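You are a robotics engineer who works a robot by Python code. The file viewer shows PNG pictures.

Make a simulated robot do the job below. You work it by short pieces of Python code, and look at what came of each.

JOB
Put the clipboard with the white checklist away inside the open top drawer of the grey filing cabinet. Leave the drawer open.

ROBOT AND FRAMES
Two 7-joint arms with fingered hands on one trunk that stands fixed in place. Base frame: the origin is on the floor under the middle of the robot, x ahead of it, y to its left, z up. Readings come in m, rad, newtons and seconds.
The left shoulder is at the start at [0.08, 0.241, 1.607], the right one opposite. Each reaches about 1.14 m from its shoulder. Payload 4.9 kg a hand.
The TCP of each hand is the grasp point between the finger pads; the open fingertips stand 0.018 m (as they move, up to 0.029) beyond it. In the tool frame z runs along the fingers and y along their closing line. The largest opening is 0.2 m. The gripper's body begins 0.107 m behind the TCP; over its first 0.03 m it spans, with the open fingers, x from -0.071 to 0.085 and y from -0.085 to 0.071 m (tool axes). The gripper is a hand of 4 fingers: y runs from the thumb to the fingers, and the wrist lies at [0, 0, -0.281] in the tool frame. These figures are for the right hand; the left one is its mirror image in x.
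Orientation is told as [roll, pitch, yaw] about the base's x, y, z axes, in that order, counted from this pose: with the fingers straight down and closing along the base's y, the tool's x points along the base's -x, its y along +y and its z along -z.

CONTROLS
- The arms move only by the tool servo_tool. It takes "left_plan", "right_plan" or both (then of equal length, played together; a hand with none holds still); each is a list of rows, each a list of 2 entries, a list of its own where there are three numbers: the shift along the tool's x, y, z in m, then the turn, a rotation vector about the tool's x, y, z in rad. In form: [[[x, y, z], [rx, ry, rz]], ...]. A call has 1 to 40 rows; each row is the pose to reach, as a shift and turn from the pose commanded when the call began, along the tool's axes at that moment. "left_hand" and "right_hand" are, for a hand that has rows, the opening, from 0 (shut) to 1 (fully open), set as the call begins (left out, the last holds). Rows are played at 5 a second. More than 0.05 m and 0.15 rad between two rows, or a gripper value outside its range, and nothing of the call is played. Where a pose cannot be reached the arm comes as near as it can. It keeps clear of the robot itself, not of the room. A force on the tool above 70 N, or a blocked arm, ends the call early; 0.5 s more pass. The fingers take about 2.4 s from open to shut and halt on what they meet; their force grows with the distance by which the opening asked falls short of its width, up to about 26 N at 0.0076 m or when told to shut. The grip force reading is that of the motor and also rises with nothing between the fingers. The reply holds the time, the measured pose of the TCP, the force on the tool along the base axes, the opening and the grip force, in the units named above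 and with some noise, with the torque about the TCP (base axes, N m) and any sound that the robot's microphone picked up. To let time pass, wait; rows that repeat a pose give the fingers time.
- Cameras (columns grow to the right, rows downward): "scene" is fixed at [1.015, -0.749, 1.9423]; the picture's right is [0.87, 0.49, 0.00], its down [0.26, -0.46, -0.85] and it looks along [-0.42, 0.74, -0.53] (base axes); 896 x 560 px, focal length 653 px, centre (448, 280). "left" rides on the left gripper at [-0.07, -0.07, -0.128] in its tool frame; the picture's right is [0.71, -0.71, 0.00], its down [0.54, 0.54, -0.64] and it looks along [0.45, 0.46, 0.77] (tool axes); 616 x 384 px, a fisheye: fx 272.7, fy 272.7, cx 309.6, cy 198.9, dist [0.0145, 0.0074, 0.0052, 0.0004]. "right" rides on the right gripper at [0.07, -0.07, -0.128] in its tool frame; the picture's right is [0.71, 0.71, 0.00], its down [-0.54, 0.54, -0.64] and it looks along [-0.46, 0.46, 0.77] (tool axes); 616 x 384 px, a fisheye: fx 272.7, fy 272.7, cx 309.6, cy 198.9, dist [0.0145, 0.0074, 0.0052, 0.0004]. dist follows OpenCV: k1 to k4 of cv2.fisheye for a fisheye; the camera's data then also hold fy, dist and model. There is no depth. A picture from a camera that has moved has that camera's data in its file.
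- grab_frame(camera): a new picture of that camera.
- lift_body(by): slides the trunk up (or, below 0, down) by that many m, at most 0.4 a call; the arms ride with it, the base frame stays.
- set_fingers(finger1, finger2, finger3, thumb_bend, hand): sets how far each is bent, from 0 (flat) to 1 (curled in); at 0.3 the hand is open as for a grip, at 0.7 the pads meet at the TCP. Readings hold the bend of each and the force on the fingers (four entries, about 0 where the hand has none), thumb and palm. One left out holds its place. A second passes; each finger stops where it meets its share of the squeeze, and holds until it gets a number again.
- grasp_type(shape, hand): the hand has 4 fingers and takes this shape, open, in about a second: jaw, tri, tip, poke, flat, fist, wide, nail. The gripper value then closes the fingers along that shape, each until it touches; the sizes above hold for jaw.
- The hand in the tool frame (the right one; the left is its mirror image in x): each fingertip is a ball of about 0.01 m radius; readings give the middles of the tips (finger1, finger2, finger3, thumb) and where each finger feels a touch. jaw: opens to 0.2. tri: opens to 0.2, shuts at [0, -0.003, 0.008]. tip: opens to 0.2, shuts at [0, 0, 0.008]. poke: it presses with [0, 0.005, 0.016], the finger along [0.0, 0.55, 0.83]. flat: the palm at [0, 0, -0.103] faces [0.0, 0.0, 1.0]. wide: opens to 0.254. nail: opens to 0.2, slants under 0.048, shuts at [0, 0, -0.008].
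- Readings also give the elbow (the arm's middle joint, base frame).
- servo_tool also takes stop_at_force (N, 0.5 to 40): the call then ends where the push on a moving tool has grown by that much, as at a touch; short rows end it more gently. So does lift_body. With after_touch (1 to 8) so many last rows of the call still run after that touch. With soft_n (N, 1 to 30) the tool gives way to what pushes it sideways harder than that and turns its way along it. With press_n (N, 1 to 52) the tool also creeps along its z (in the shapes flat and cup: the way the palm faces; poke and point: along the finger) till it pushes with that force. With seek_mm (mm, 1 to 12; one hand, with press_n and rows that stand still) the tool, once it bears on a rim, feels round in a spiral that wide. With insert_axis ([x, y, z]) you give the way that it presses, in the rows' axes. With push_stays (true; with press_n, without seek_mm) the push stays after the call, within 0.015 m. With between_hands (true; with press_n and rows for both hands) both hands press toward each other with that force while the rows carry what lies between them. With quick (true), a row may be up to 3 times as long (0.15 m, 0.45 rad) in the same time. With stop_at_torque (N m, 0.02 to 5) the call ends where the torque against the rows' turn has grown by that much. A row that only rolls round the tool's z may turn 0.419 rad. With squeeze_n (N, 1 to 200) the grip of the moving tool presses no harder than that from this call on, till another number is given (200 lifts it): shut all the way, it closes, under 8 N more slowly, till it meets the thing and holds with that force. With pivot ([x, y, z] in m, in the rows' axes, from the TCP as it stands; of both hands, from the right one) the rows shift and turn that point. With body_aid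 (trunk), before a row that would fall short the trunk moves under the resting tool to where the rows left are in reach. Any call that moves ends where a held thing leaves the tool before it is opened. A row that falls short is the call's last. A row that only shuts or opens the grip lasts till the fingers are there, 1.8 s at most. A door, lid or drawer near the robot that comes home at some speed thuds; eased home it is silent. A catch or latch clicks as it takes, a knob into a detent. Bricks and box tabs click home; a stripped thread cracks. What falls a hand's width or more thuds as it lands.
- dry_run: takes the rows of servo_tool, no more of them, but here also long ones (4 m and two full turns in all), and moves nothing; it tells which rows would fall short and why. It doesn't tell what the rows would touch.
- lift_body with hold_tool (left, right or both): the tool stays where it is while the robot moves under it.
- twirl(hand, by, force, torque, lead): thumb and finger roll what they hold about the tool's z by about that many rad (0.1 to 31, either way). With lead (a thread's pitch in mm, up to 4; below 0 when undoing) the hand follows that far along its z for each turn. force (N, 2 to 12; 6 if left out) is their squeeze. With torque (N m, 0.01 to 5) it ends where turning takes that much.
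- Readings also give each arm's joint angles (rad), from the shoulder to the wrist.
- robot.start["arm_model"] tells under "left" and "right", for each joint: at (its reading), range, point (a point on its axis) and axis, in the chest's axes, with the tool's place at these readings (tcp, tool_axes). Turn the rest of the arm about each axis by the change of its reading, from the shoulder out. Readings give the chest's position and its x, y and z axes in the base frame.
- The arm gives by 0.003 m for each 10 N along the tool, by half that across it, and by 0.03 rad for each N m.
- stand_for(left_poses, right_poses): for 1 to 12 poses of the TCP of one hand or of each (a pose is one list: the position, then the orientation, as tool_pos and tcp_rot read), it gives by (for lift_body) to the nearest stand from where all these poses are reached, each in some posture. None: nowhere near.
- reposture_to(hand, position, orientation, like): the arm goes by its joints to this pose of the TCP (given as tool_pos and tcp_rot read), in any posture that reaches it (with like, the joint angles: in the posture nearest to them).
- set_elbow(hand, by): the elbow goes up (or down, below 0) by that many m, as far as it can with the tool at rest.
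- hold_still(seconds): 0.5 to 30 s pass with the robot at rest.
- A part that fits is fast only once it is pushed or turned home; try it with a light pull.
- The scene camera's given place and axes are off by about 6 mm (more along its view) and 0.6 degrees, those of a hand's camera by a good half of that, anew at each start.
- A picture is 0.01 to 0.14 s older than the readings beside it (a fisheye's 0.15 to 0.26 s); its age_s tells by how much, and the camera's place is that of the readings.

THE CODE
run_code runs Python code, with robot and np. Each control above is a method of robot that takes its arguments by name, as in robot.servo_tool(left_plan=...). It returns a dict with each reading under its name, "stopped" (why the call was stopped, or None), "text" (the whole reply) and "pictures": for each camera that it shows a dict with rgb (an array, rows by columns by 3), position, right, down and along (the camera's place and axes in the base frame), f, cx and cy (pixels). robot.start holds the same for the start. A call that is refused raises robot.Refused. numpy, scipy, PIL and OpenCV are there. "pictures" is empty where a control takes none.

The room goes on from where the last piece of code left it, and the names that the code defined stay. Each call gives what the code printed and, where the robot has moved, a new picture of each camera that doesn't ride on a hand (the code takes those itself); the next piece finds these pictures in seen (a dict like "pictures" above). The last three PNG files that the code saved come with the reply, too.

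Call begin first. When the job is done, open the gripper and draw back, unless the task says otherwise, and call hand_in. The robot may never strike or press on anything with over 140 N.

Request:
begin()

```text
The code runs in /workdir/runs/start0.
time: 0.0
left_tool_pos: [0.6011, 0.5864, 1.6085]
left_tcp_rot: [-0.002, 0.001, -0.001]
left_force: [0.6, -0.7, -0.2]
left_ft_torque: [-0.01, -0.02, -0.01]
left_width: 0.1996
left_grip_force: 0.0
left_shape: jaw
left_bend: [0.3, 0.3, 0.3, 0.3]
left_finger forces: [0.0, 0.0, 0.0, 0.0, 0.1, 0.1]
left_fingertips: [[-0.1102, -0.0002, 0.0078], [-0.0008, 0.1101, 0.008], [0.1102, -0.0001, 0.0079], [0.0001, -0.11, 0.0081]]
left_joint angles: [1.332, 1.812, -1.185, 1.524, -1.332, 1.953, -1.285]
left_elbow: [0.2214, 0.6494, 1.7276]
right_tool_pos: [0.5362, -0.4646, 1.5441]
right_tcp_rot: [-0.001, 0.001, 0.0]
right_force: [0.4, 0.0, 0.3]
right_ft_torque: [-0.01, -0.01, 0.0]
right_width: 0.1997
right_grip_force: 0.1
right_shape: jaw
right_bend: [0.3, 0.3, 0.3, 0.3]
right_finger forces: [0.0, 0.0, 0.1, 0.0, 0.0, 0.1]
right_fingertips: [[0.1086, -0.0004, 0.0079], [-0.0005, 0.109, 0.008], [-0.1096, 0.0, 0.0076], [0.0, -0.1091, 0.0077]]
right_joint angles: [-0.513, 1.854, 1.264, 1.96, 1.192, 1.735, 0.049]
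right_elbow: [0.4675, -0.0699, 1.7426]
trunk travel left (down, up): [-0.625, 0.215]
chest position: [0.0072, 0.0031, 1.6066]
chest axes: [[1.0, -0.0002, -0.0043], [0.0002, 1.0, -0.002], [0.0043, 0.002, 1.0]]
at 0 s; pictures: scene
```

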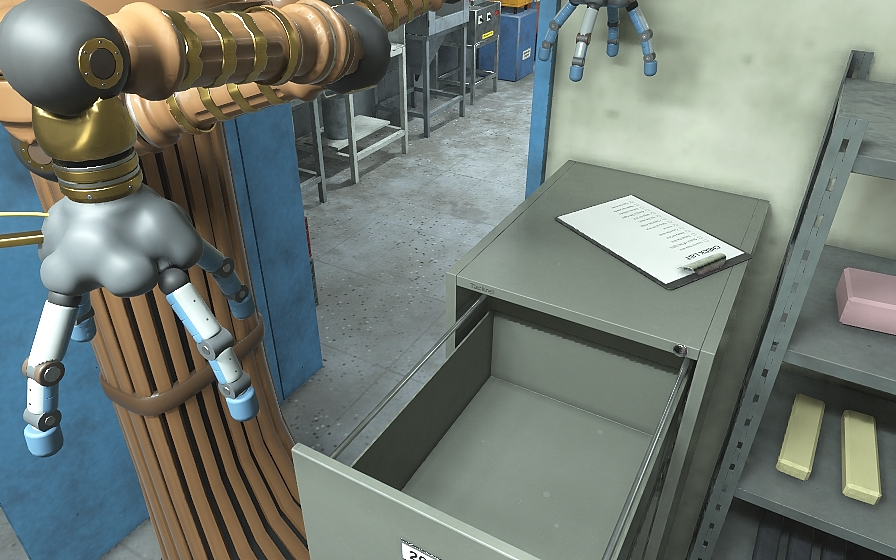

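```python
from PIL import Image
import json
print({k:(v if k not in('pictures','text') else None) for k,v in robot.start.items()})
def save(p,name,scale=1):
    im=Image.fromarray(p['rgb'])
    if scale!=1: im=im.resize((int(im.width*scale),int(im.height*scale)),Image.LANCZOS)
    im.save(name)
L=robot.grab_frame(camera='left'); R=robot.grab_frame(camera='right')
for n,r in(('left',L),('right',R)):
    p=r['pictures'][n]; print(n,{k:v for k,v in p.items() if k!='rgb'})
    save(p,n+'.png',2)
p=robot.start['pictures']['scene']; print({k:v for k,v in p.items() if k!='rgb'})
Image.fromarray(p['rgb']).crop((430,130,830,400)).resize((1600,1080),Image.LANCZOS).save('crop.png')
```

```text
{'stopped': None, 'text': None, 'time': 0.0, 'left_tool_pos': [0.6011, 0.5864, 1.6085], 'left_tcp_rot': [-0.002, 0.001, -0.001], 'left_force': [0.6, -0.7, -0.2], 'left_ft_torque': [-0.01, -0.02, -0.01], 'left_width': 0.1996, 'left_grip_force': 0.0, 'left_shape': 'jaw', 'left_bend': [0.3, 0.3, 0.3, 0.3], 'left_finger forces': [0.0, 0.0, 0.0, 0.0, 0.1, 0.1], 'left_fingertips': [[-0.1102, -0.0002, 0.0078], [-0.0008, 0.1101, 0.008], [0.1102, -0.0001, 0.0079], [0.0001, -0.11, 0.0081]], 'left_joint angles': [1.332, 1.812, -1.185, 1.524, -1.332, 1.953, -1.285], 'left_elbow': [0.2214, 0.6494, 1.7276], 'right_tool_pos': [0.5362, -0.4646, 1.5441], 'right_tcp_rot': [-0.001, 0.001, 0.0], 'right_force': [0.4, 0.0, 0.3], 'right_ft_torque': [-0.01, -0.01, 0.0], 'right_width': 0.1997, 'right_grip_force': 0.1, 'right_shape': 'jaw', 'right_bend': [0.3, 0.3, 0.3, 0.3], 'right_finger forces': [0.0, 0.0, 0.1, 0.0, 0.0, 0.1], 'right_fingertips': [[0.1086, -0.0004, 0.0079], [-0.0005, 0.109, 0.008], [-0.1096, 0.0, 0.0076], [0.0, -0.1091, 0.0077]], 'right_joint angles': [-0.513, 1.854, 1.264, 1.96, 1.192, 1.735, 0.049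], 'right_elbow': [0.4675, -0.0699, 1.7426], 'trunk travel left (down, up)': [-0.625, 0.215], 'chest position': [0.0072, 0.0031, 1.6066], 'chest axes': [[1.0, -0.0002, -0.0043], [0.0002, 1.0, -0.002], [0.0043, 0.002, 1.0]], 'pictures': None, 'arm_model': {'left': {'at': [1.33221, 1.81183, -1.1856, 1.5242, -1.33134, 1.9532, -1.28474], 'range': [[-1.8675, 1.8675], [-1.15192, 2.16421], [-2.56563, 2.56563], [0.03491, 2.56563], [-2.86234, 2.86234], [-2.00713, 2.00713], [-3.00197, 3.00197]], 'point': [[0.0727, 0.2376, 0.1112], [0.0731, 0.2378, 0.0009], [0.1038, 0.3643, 0.0333], [0.2117, 0.6468, 0.1242], [0.3366, 0.6517, 0.1835], [0.5857, 0.578, 0.2899], [0.5862, 0.5782, 0.2199]], 'axis': [[-0.0043, -0.002, 1.0], [0.9717, -0.2364, 0.0037], [-0.2285, -0.9431, -0.2415], [0.4212, 0.1279, -0.8979], [-0.8874, 0.2627, -0.3789], [0.282, 0.9594, 0.0048], [-0.0073, -0.0029, 1.0]], 'slides': [False, False, False, False, False, False, False], 'tcp': [0.5878, 0.5788, 0.0092], 'tool_axes': [[-1.0, -0.0002, -0.0073], [-0.0002, 1.0, 0.0029], [0.0073, 0.0029, -1.0]]}, 'right': {'at': [-0.51365, 1.85284, 1.26449, 1.95983, 1.19258, 1.73486, 0.04957], 'range': [[-1.8675, 1.8675], [-1.15192, 2.16421], [-2.56563, 2.56563], [0.03491, 2.56563], [-2.86234, 2.86234], [-2.00713, 2.00713], [-3.00197, 3.00197]], 'point': [[0.0727, -0.2443, 0.1103], [0.0731, -0.2441, 0.0], [0.1852, -0.1809, 0.0379], [0.463, -0.0694, 0.1385], [0.5076, -0.1953, 0.1751], [0.521, -0.472, 0.2202], [0.5215, -0.4718, 0.1502]], 'axis': [[0.0043, 0.002, -1.0], [0.4913, -0.871, 0.0004], [0.8354, 0.4714, 0.2828], [0.3832, -0.1305, -0.9144], [0.0479, -0.9858, 0.1608], [0.9987, 0.0497, 0.0076], [0.0075, 0.003, -1.0]], 'slides': [False, False, False, False, False, False, False], 'tcp': [0.5231, -0.4712, -0.0605], 'tool_axes': [[-1.0, -0.0001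, -0.0075], [-0.0001, 1.0, 0.003], [0.0075, 0.003, -1.0]]}}}
left {'position': array([0.6707, 0.5147, 1.7369]), 'right': array([-0.7072, -0.707 ,  0.0018]), 'down': array([-0.5414,  0.5433,  0.6416]), 'along': array([-0.4546,  0.4529, -0.7669]), 'f': 272.7, 'cx': 309.6, 'cy': 198.9, 'fy': 272.7, 'dist': array([0.0145, 0.0074, 0.0052, 0.0004]), 'model': 'fisheye', 'age_s': 0.162}
right {'position': array([ 0.4671, -0.5351,  1.6737]), 'right': array([-0.7061,  0.7081,  0.0015]), 'down': array([0.5438, 0.5409, 0.6416]), 'along': array([ 0.4535,  0.4539, -0.767 ]), 'f': 272.7, 'cx': 309.6, 'cy': 198.9, 'fy': 272.7, 'dist': array([0.0145, 0.0074, 0.0052, 0.0004]), 'model': 'fisheye', 'age_s': 0.209}
{'position': array([ 1.015 , -0.749 ,  1.9423]), 'right': array([0.8691, 0.4946, 0.    ]), 'down': array([ 0.263 , -0.4621, -0.8469]), 'along': array([-0.4189,  0.7361, -0.5317]), 'f': 652.9, 'cx': 448.0, 'cy': 280.0, 'age_s': 0.081}
at 0 s; pictures: left.png, right.png, crop.png
```

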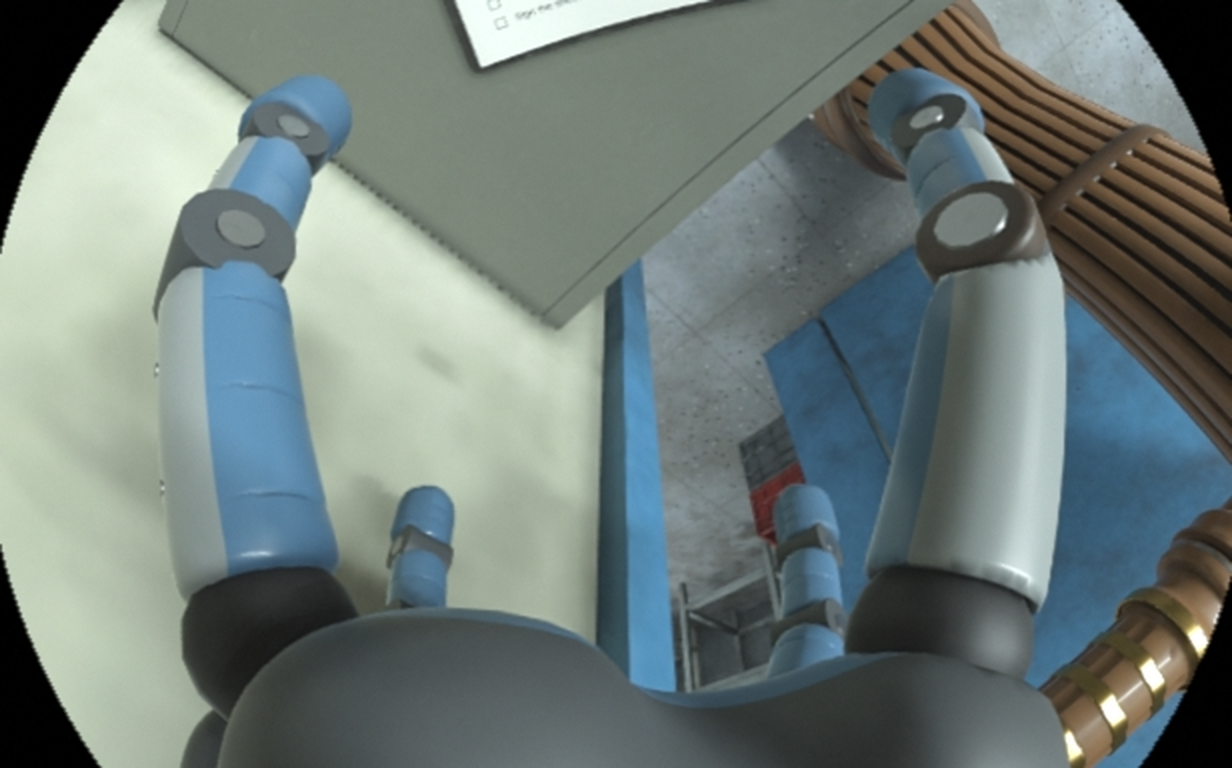

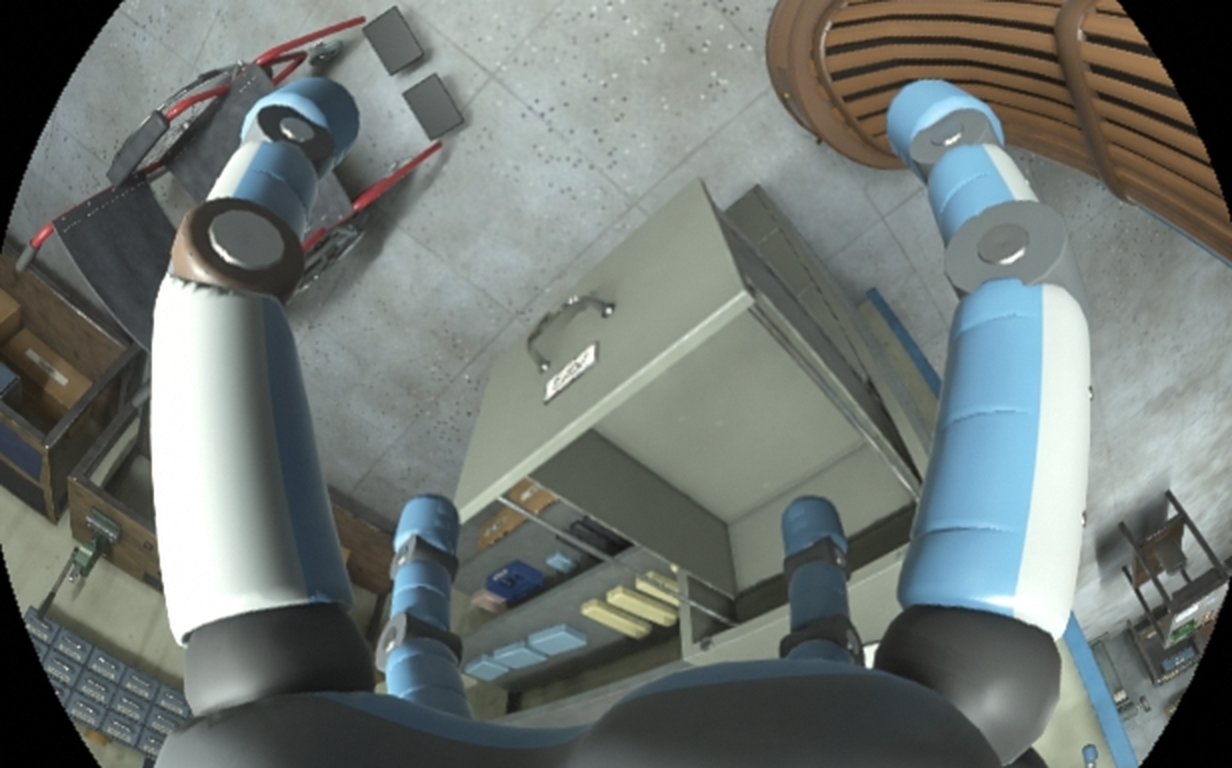

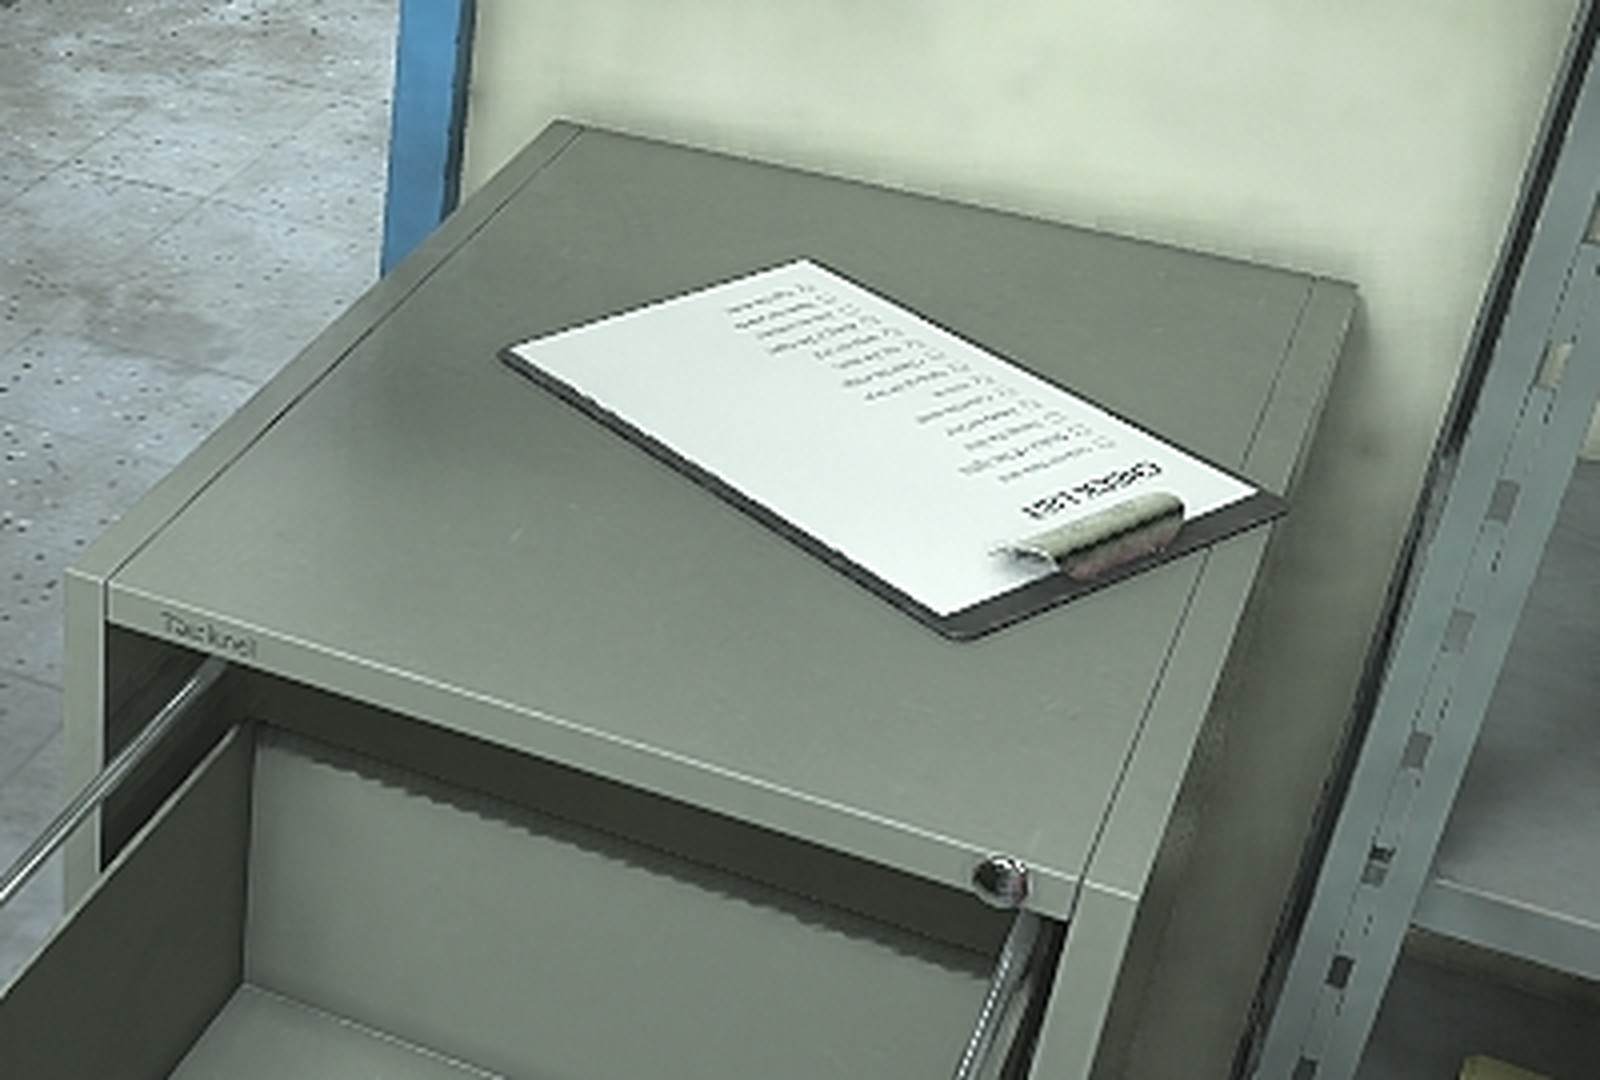

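```python
import cv2
from scipy.spatial.transform import Rotation as Rot
np.set_printoptions(precision=4,suppress=True,linewidth=150)
def ray(p,u,v):
    if p.get('model')=='fisheye':
        K=np.array([[p['f'],0,p['cx']],[0,p['fy'],p['cy']],[0,0,1]])
        x=(u-p['cx'])/p['f']; y=(v-p['cy'])/p['fy']; rd=np.hypot(x,y); k=p['dist']
        th=rd
        for _ in range(20):
            f=th*(1+k[0]*th**2+k[1]*th**4+k[2]*th**6+k[3]*th**8)-rd
            df=1+3*k[0]*th**2+5*k[1]*th**4+7*k[2]*th**6+9*k[3]*th**8
            th-=f/df
        d=np.array([x/rd*np.sin(th),y/rd*np.sin(th),np.cos(th)]) if rd>1e-9 else np.array([0,0,1.])
    else:
        d=np.array([(u-p['cx'])/p['f'],(v-p['cy'])/p['f'],1.])
    w=d[0]*np.array(p['right'])+d[1]*np.array(p['down'])+d[2]*np.array(p['along'])
    return np.array(p['position']),w/np.linalg.norm(w)
def proj(p,X):
    d=np.array(X)-np.array(p['position']); x,y,z=d@p['right'],d@p['down'],d@p['along']
    if p.get('model')=='fisheye':
        r=np.hypot(x,y); th=np.arctan2(r,z);k=p['dist']
        rd=th*(1+k[0]*th**2+k[1]*th**4+k[2]*th**6+k[3]*th**8)
        return np.array([p['cx']+p['f']*rd*x/r,p['cy']+p['fy']*rd*y/r])
    return np.array([p['cx']+p['f']*x/z,p['cy']+p['f']*y/z])
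def tri(*obs):
    A=np.zeros((3,3));b=np.zeros(3);rs=[]
    for p,u,v in obs:
        o,d=ray(p,u,v);M=np.eye(3)-np.outer(d,d);A+=M;b+=M@o;rs.append((o,M))
    X=np.linalg.solve(A,b)
    return X,[round(float(np.linalg.norm(M@(X-o))),4) for o,M in rs]
def onz(p,u,v,z):
    o,d=ray(p,u,v);return o+d*(z-o[2])/d[2]
S0=robot.start['pictures']['scene'];L0=L['pictures']['left'];R0=R['pictures']['right']
def c(u,v): return (430+u/4-0.4,130+v/4-0.4)
print('backleft',tri((S0,*c(558,120)),(L0,557/2,328/2)))
print('backright',tri((S0,*c(1357,285)),(L0,160/2,30/2)))
print('board corner',tri((S0,*c(806,256)),(L0,479/2,72/2)))
print('drawer front top left',tri((S0,293,447),(R0,750/2,292/2)))
print('drawer floor back left',tri((S0,491,376),(R0,866/2,440/2)))
print('cab front right',tri((S0,714,355),(R0,688/2,662/2)))
for z in (1.30,1.32,1.34):
    print(z)
    for n,uv in dict(bl=c(558,120),br=c(1357,285),fl=c(66,570),fr=c(1138,900),A=c(806,256),B=c(495,355),C=c(960,641),D=c(1293,507)).items():
        print(n,onz(S0,*uv,z))
```

```text
backleft (array([0.5215, 0.7358, 1.3311]), [0.0043, 0.0043])
backright (array([0.9799, 0.7487, 1.3207]), [0.0011, 0.0011])
board corner (array([0.7122, 0.6098, 1.3337]), [0.002, 0.002])
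drawer front top left (array([ 0.5375, -0.3199,  1.3023]), [0.0008, 0.0008])
drawer floor back left (array([0.5954, 0.1605, 1.0877]), [0.0021, 0.0021])
cab front right (array([0.9797, 0.126 , 1.3277]), [0.0063, 0.0063])
1.3
bl [0.4913 0.8127 1.3   ]
br [0.9795 0.8008 1.3   ]
fl [0.492  0.1628 1.3   ]
fr [0.9796 0.1554 1.3   ]
A [0.6936 0.6836 1.3   ]
B [0.5835 0.4731 1.3   ]
C [0.8735 0.3092 1.3   ]
D [0.986  0.5122 1.3   ]
1.32
bl [0.5076 0.7641 1.32  ]
br [0.9806 0.7525 1.32  ]
fl [0.5083 0.1344 1.32  ]
fr [0.9807 0.1272 1.32  ]
A [0.7036 0.639  1.32  ]
B [0.5969 0.4351 1.32  ]
C [0.8779 0.2762 1.32  ]
D [0.9869 0.4729 1.32  ]
1.34
bl [0.5239 0.7154 1.34  ]
br [0.9817 0.7042 1.34  ]
fl [0.5246 0.106  1.34  ]
fr [0.9818 0.099  1.34  ]
A [0.7136 0.5944 1.34  ]
B [0.6103 0.397  1.34  ]
C [0.8823 0.2433 1.34  ]
D [0.9878 0.4336 1.34  ]
at 0 s; pictures: none, as the robot has not moved
```

```python
RZ0=np.diag([-1.,1,-1])
def rpy2R(r): return Rot.from_euler('xyz',r).as_matrix()@RZ0
def R2rpy(Rm): return Rot.from_matrix(Rm@RZ0).as_euler('xyz')
state={'last':robot.start}
def upd(r):
    d=dict(state['last']); d.update({k:v for k,v in r.items()}); state['last']=d; return r
def pose(h):
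    r=state['last']; return np.array(r[h+'_tool_pos']),rpy2R(r[h+'_tcp_rot'])
def show(r,h='left',extra=True):
    print('t',r.get('time'),'stopped',r.get('stopped'),'pos',r.get(h+'_tool_pos'),'rot',r.get(h+'_tcp_rot'),'F',r.get(h+'_force'),'T',r.get(h+'_ft_torque'),'w',r.get(h+'_width'),'g',r.get(h+'_grip_force'))
    if extra: print('   bend',r.get(h+'_bend'),'ff',r.get(h+'_finger forces'),'q',r.get(h+'_joint angles'),'elbow',r.get(h+'_elbow'))
    for line in r['text'].split('\n'):
        if any(w in line for w in('sound','touch','short','heard','thud')): print('   >>',line)
def rows_to(h,P,Rm=None,step=0.03,astep=0.1,n=None):
    p0,R0_=pose(h)
    if Rm is None: Rm=R0_; rv=np.zeros(3)
    else: rv=Rot.from_matrix(R0_.T@Rm).as_rotvec()
    d=R0_.T@(np.array(P)-p0)
    if n is None: n=int(max(1,np.ceil(np.linalg.norm(d)/step),np.ceil(np.linalg.norm(rv)/astep)))
    return [[(d*i/n).tolist(),(rv*i/n).tolist()] for i in range(1,n+1)]
def move(h,P,Rm=None,step=0.03,astep=0.1,grip=None,quiet=False,**kw):
    rows=rows_to(h,P,Rm,step,astep)
    assert len(rows)<=40,len(rows)
    a={h+'_plan':rows}
    if grip is not None: a[h+'_hand']=grip
    r=upd(robot.servo_tool(**a,**kw))
    if not quiet: show(r,h)
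    return r
def dry(h,P,Rm=None):
    r=robot.dry_run(**{h+'_plan':rows_to(h,P,Rm,0.045,0.14)}); print(r['text']); return r
def grab(cam,name=None,scale=2):
    r=robot.grab_frame(camera=cam); p=r['pictures'][cam]
    if name: save(p,name,scale)
    return p
dry('left',[0.82,0.33,1.52],rpy2R([0,0,0]))
```

```text
every row is in reach
left fingertips at the last pose, as now bent (base frame): [[0.929, 0.328, 1.513], [0.819, 0.437, 1.513], [0.709, 0.327, 1.513], [0.819, 0.217, 1.513]]
at 0 s; pictures: scene
```

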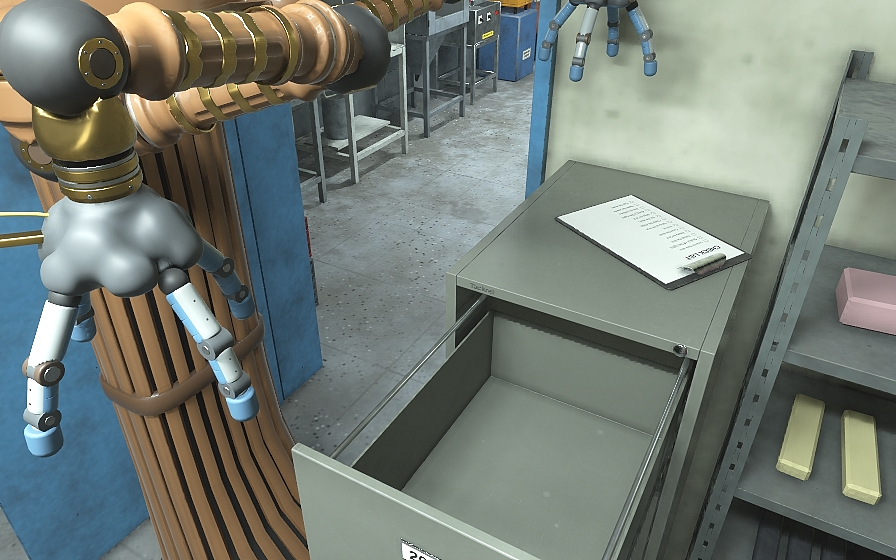

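```python
r=move('left',[0.82,0.33,1.52],rpy2R([0,0,0]))
robot.hold_still(seconds=0.5)
L1=grab('left','left.png')
```

```text
t 3.5 stopped None pos [0.8206, 0.3263, 1.5209] rot [0.003, 0.0, 0.001] F [1.0, 0.8, -0.5] T [0.06, -0.01, -0.01] w 0.1997 g 0.2
   bend [0.3, 0.3, 0.3, 0.3] ff [0.1, 0.0, 0.0, 0.0, 0.0, 0.1] q [0.698, 1.84, -1.496, 1.175, -1.354, 1.738, -1.065] elbow [0.4361, 0.4857, 1.728]
at 4 s; pictures: scene, left.png
```

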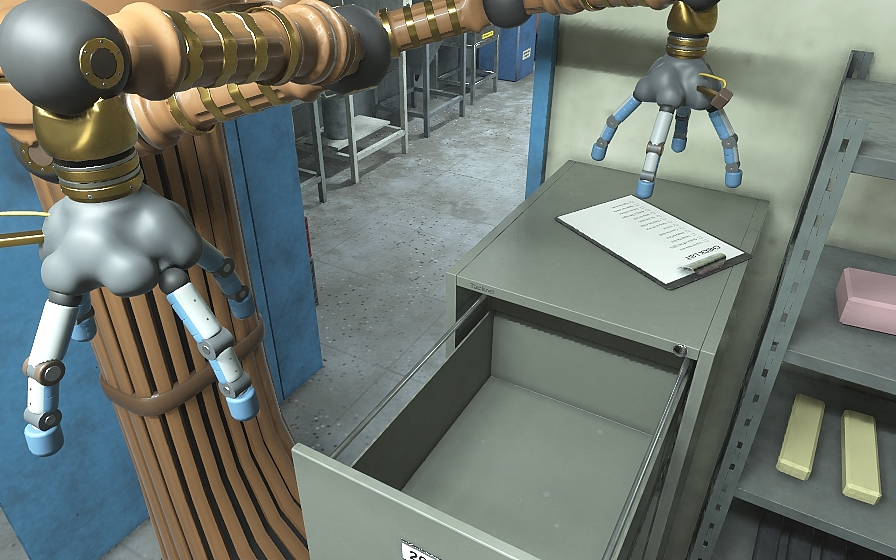

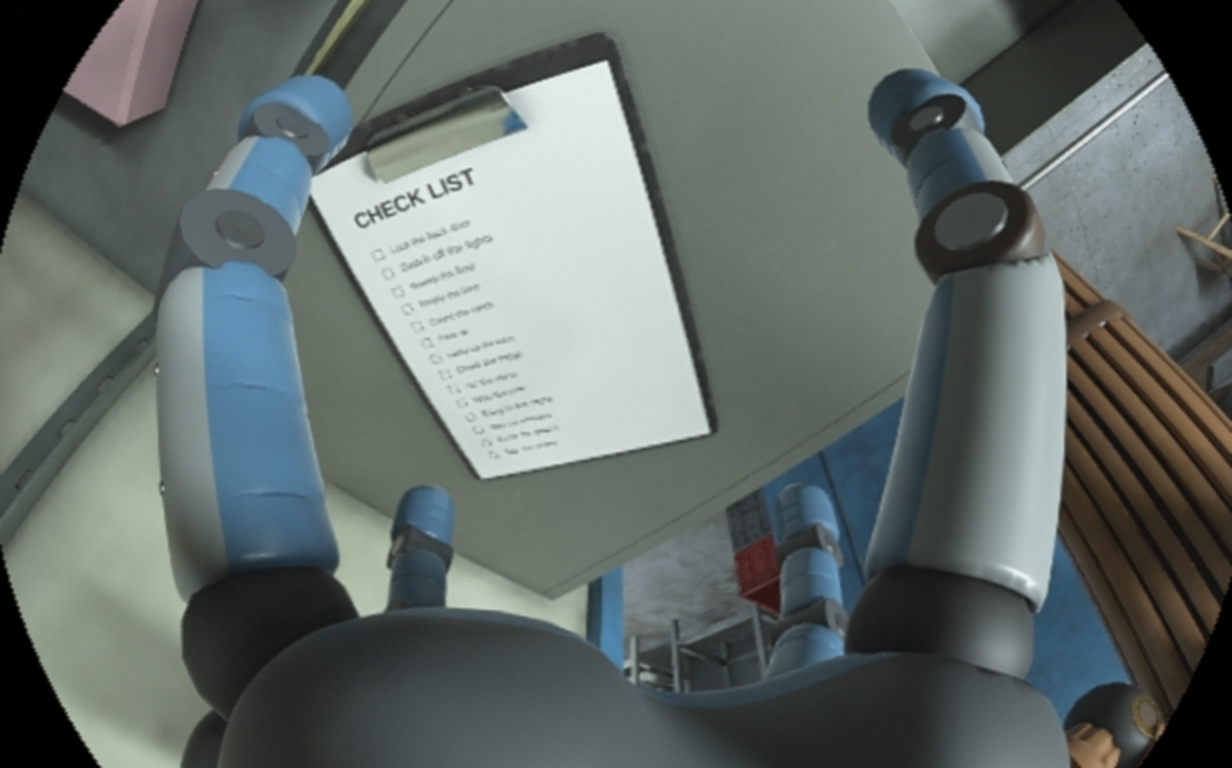

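```python
def crop(p,box,name,s=4):
    im=Image.fromarray(p['rgb']).crop(box); im.resize((im.width*s,im.height*s),Image.BICUBIC).save(name)
h2=lambda u,v:(u/2-0.25,v/2-0.25)
print('paperA',tri((S0,*c(806,260)),(L0,*h2(481,67)),(L1,*h2(483,478))))
print('paperA LL',tri((L0,*h2(481,67)),(L1,*h2(483,478))))
print('paperB',tri((S0,*c(510,350)),(L1,*h2(711,432))))
print('paperC',tri((S0,*c(946,615)),(L1,*h2(607,61))))
print('backleft',tri((S0,*c(558,120)),(L0,*h2(557,328)),(L1,*h2(553,599))))
r=move('left',[0.87,0.30,1.41],rpy2R([0,0,0]))
robot.hold_still(seconds=0.5)
L2=grab('left','left.png')
crop(S0,(660,235,760,295),'crop.png',12)
```

```text
paperA (array([0.7151, 0.6061, 1.3291]), [0.0049, 0.002, 0.0048])
paperA LL (array([0.7164, 0.6087, 1.322 ]), [0.001, 0.001])
paperB (array([0.613 , 0.4221, 1.328 ]), [0.0052, 0.0052])
paperC (array([0.8721, 0.2803, 1.3286]), [0.0027, 0.0027])
backleft (array([0.5214, 0.7387, 1.3251]), [0.0075, 0.0032, 0.0054])
t 5.6 stopped None pos [0.8703, 0.3006, 1.4096] rot [0.003, 0.0, 0.001] F [-0.1, 0.4, 0.8] T [-0.03, -0.01, 0.01] w 0.1997 g 0.0
   bend [0.3, 0.3, 0.3, 0.3] ff [0.0, 0.1, 0.1, 0.0, 0.0, 0.0] q [0.574, 1.71, -1.59, 1.038, -1.445, 1.623, -1.103] elbow [0.4751, 0.4438, 1.6665]
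at 6 s; pictures: scene, left.png, crop.png
```

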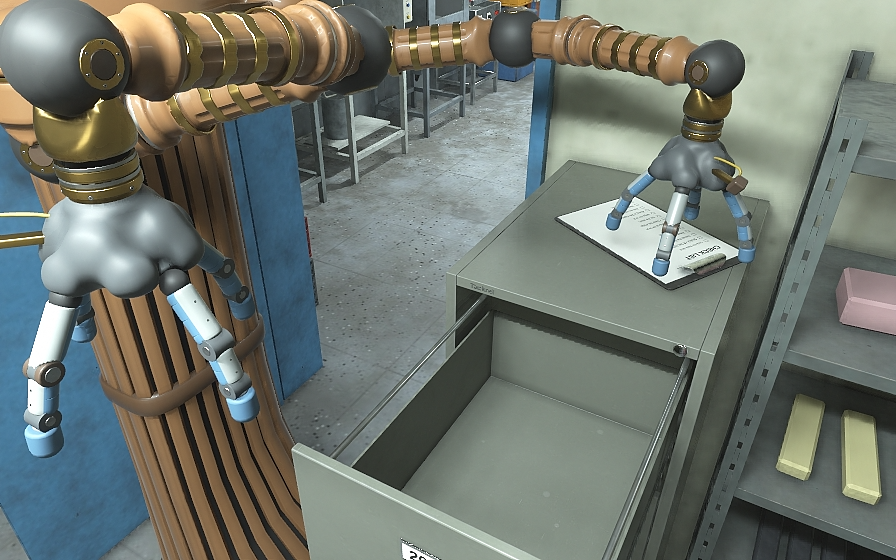

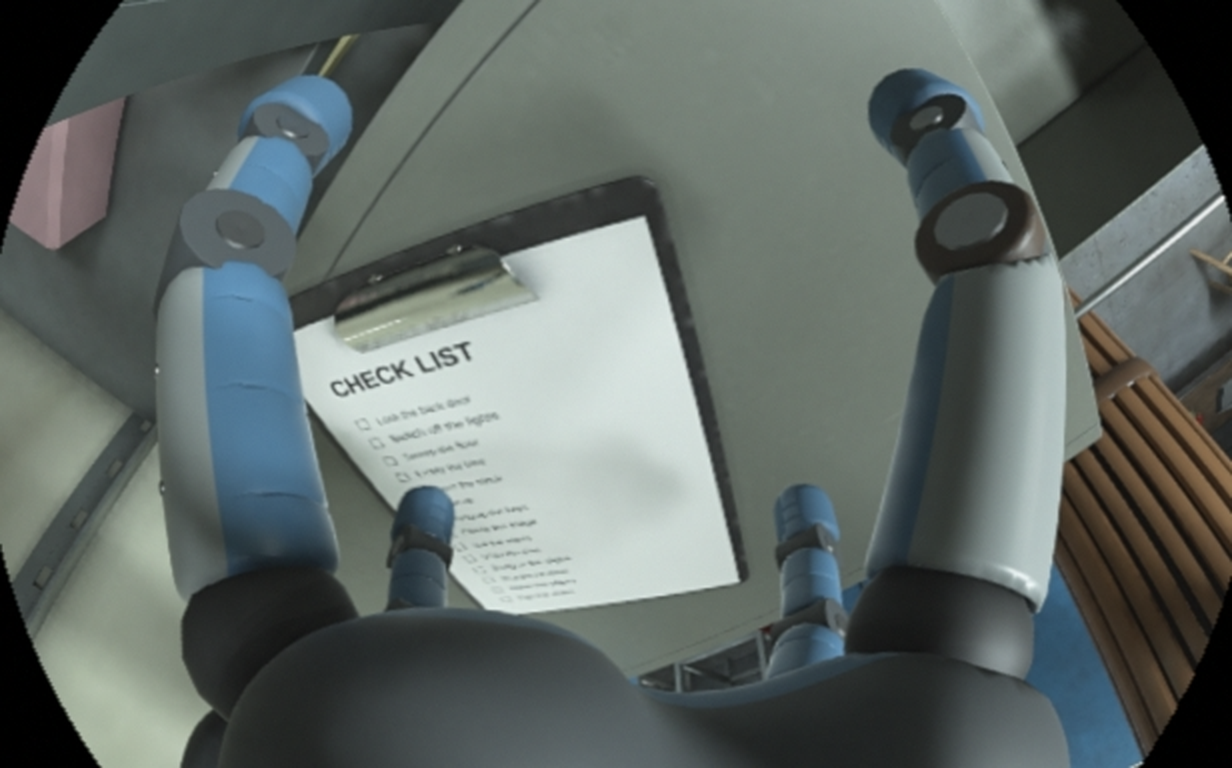

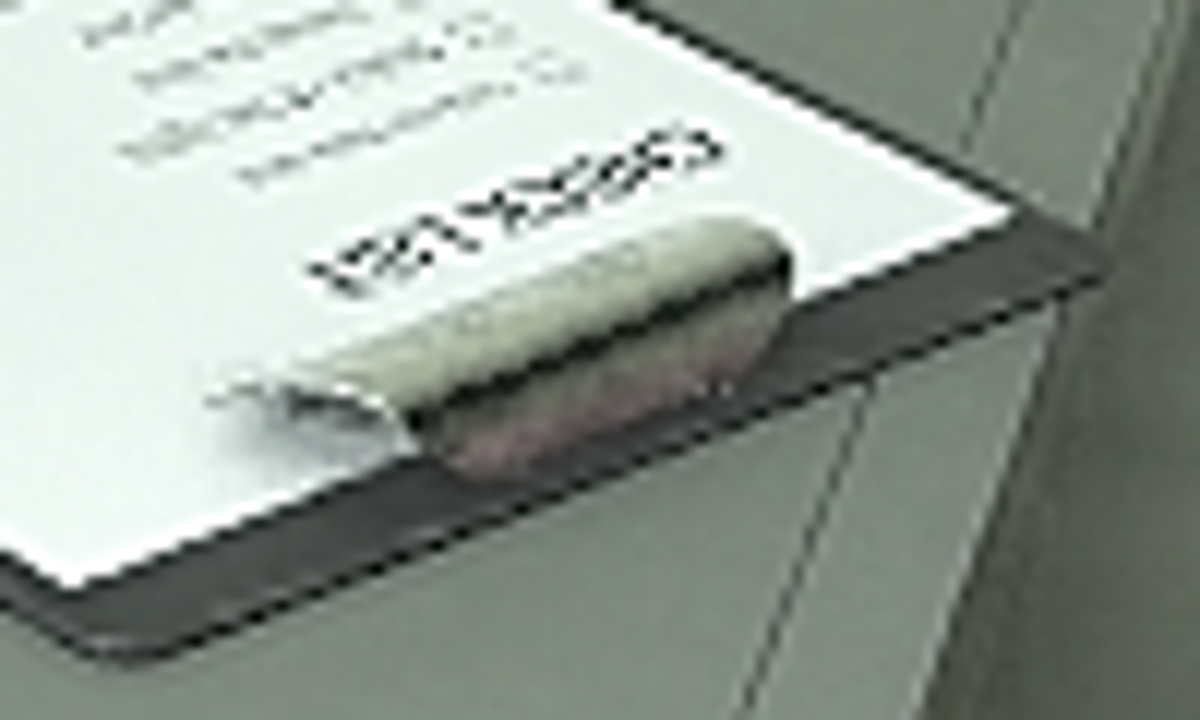

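```python
r=move('left',[0.78,0.25,1.52],rpy2R([0,0,0]))
def tips(r,h='left'): print('  w',r[h+'_width'],'bend',r[h+'_bend'],'tips',r[h+'_fingertips'],r[h+'_shape'])
r=upd(robot.grasp_type(shape='wide',hand='left'));tips(r)
Sw=grab('scene'); crop(Sw,(520,0,840,260),'wide.png',4)
still=[[[0,0,0],[0,0,0]]]
for g in (0.95,0.9,0.85,0.8):
    r=upd(robot.servo_tool(left_plan=still*3,left_hand=g));tips(r)
for b in (0.0,0.1,0.2,0.25,0.3,0.4,0.5):
    r=upd(robot.set_fingers(finger1=b,finger2=b,finger3=b,thumb_bend=b,hand='left'));print(b);tips(r)
    if b==0.0: Sw=grab('scene'); crop(Sw,(520,0,840,260),'b0.png',4)
r=upd(robot.grasp_type(shape='tip',hand='left'));tips(r)
Sw=grab('scene'); crop(Sw,(520,0,840,260),'tip.png',4)
```

```text
t 7.9 stopped None pos [0.7805, 0.25, 1.5191] rot [-0.002, 0.002, 0.001] F [0.2, -0.2, -0.1] T [-0.01, 0.03, 0.0] w 0.1997 g 0.0
   bend [0.3, 0.3, 0.3, 0.3] ff [0.1, 0.0, 0.0, 0.0, 0.1, 0.0] q [0.693, 1.85, -1.473, 1.368, -1.318, 1.716, -0.862] elbow [0.4354, 0.4821, 1.7324]
  w 0.2493 bend [0.11, 0.11, 0.11, 0.0] tips [[-0.1371, -0.0004, -0.0076], [-0.0005, 0.1367, -0.0079], [0.1368, 0.0005, -0.007], [-0.0003, -0.1376, -0.0112]] wide
  w 0.2407 bend [0.17, 0.17, 0.17, 0.0] tips [[-0.1297, -0.0005, -0.0047], [0.0002, 0.1298, -0.0048], [0.1302, -0.0001, -0.0055], [0.0003, -0.1301, -0.006]] wide
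  w 0.227 bend [0.21, 0.21, 0.21, 0.2] tips [[-0.1231, 0.0003, -0.0014], [-0.0005, 0.1233, -0.0008], [0.1233, -0.0005, -0.0002], [-0.0005, -0.1245, -0.0011]] wide
  w 0.2146 bend [0.25, 0.25, 0.25, 0.25] tips [[-0.1175, -0.0005, 0.0041], [0.0, 0.1177, 0.0045], [0.117, -0.0001, 0.0038], [-0.0003, -0.1179, 0.0043]] wide
  w 0.2006 bend [0.29, 0.29, 0.29, 0.29] tips [[-0.1108, -0.0006, 0.0067], [-0.0002, 0.1112, 0.0071], [0.1111, 0.0001, 0.0071], [-0.0003, -0.1112, 0.007]] wide
0.0
  w 0.1836 bend [0.06, 0.06, 0.04, 0.0] tips [[-0.1392, -0.0002, -0.0104], [-0.0002, 0.1385, -0.0099], [0.1397, 0.0002, -0.0098], [0.0001, -0.141, -0.0132]] fingers
0.1
  w 0.1816 bend [0.06, 0.06, 0.08, 0.0] tips [[-0.1392, -0.0002, -0.0104], [-0.0002, 0.1385, -0.0099], [0.1395, -0.0004, -0.0083], [0.0, -0.1384, -0.0098]] fingers
0.2
  w 0.1625 bend [0.2, 0.2, 0.2, 0.0] tips [[-0.1249, 0.0004, 0.0], [0.0005, 0.1251, -0.0002], [0.126, 0.0004, -0.0002], [0.0005, -0.1263, -0.001]] fingers
0.25
  w 0.1512 bend [0.25, 0.25, 0.25, 0.26] tips [[-0.1178, -0.0005, 0.004], [0.0002, 0.118, 0.0041], [0.1178, -0.0006, 0.0045], [-0.0006, -0.1167, 0.0036]] fingers
0.3
  w 0.1403 bend [0.3, 0.3, 0.3, 0.3] tips [[-0.1098, 0.0002, 0.0081], [0.0006, 0.1094, 0.008], [0.1089, 0.0001, 0.0077], [-0.0007, -0.11, 0.0081]] fingers
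0.4
  w 0.1205 bend [0.36, 0.36, 0.37, 0.34] tips [[-0.0923, 0.0003, 0.0083], [0.0007, 0.0938, 0.0086], [0.0932, -0.0002, 0.0093], [-0.0006, -0.0979, 0.0088]] fingers
0.5
  w 0.0694 bend [0.5, 0.5, 0.5, 0.51] tips [[-0.0599, -0.0005, 0.0084], [0.0005, 0.0603, 0.0081], [0.0598, -0.0003, 0.008], [-0.0003, -0.0601, 0.0098]] fingers
  w 0.193 bend [0.0, 0.3, 0.0, 0.32] tips [[-0.1403, -0.0001, -0.0076], [-0.0001, 0.1084, 0.009], [0.1413, 0.0, -0.0086], [0.0002, -0.1085, 0.0092]] tip
at 23 s; pictures: scene, wide.png, b0.png, tip.png
```

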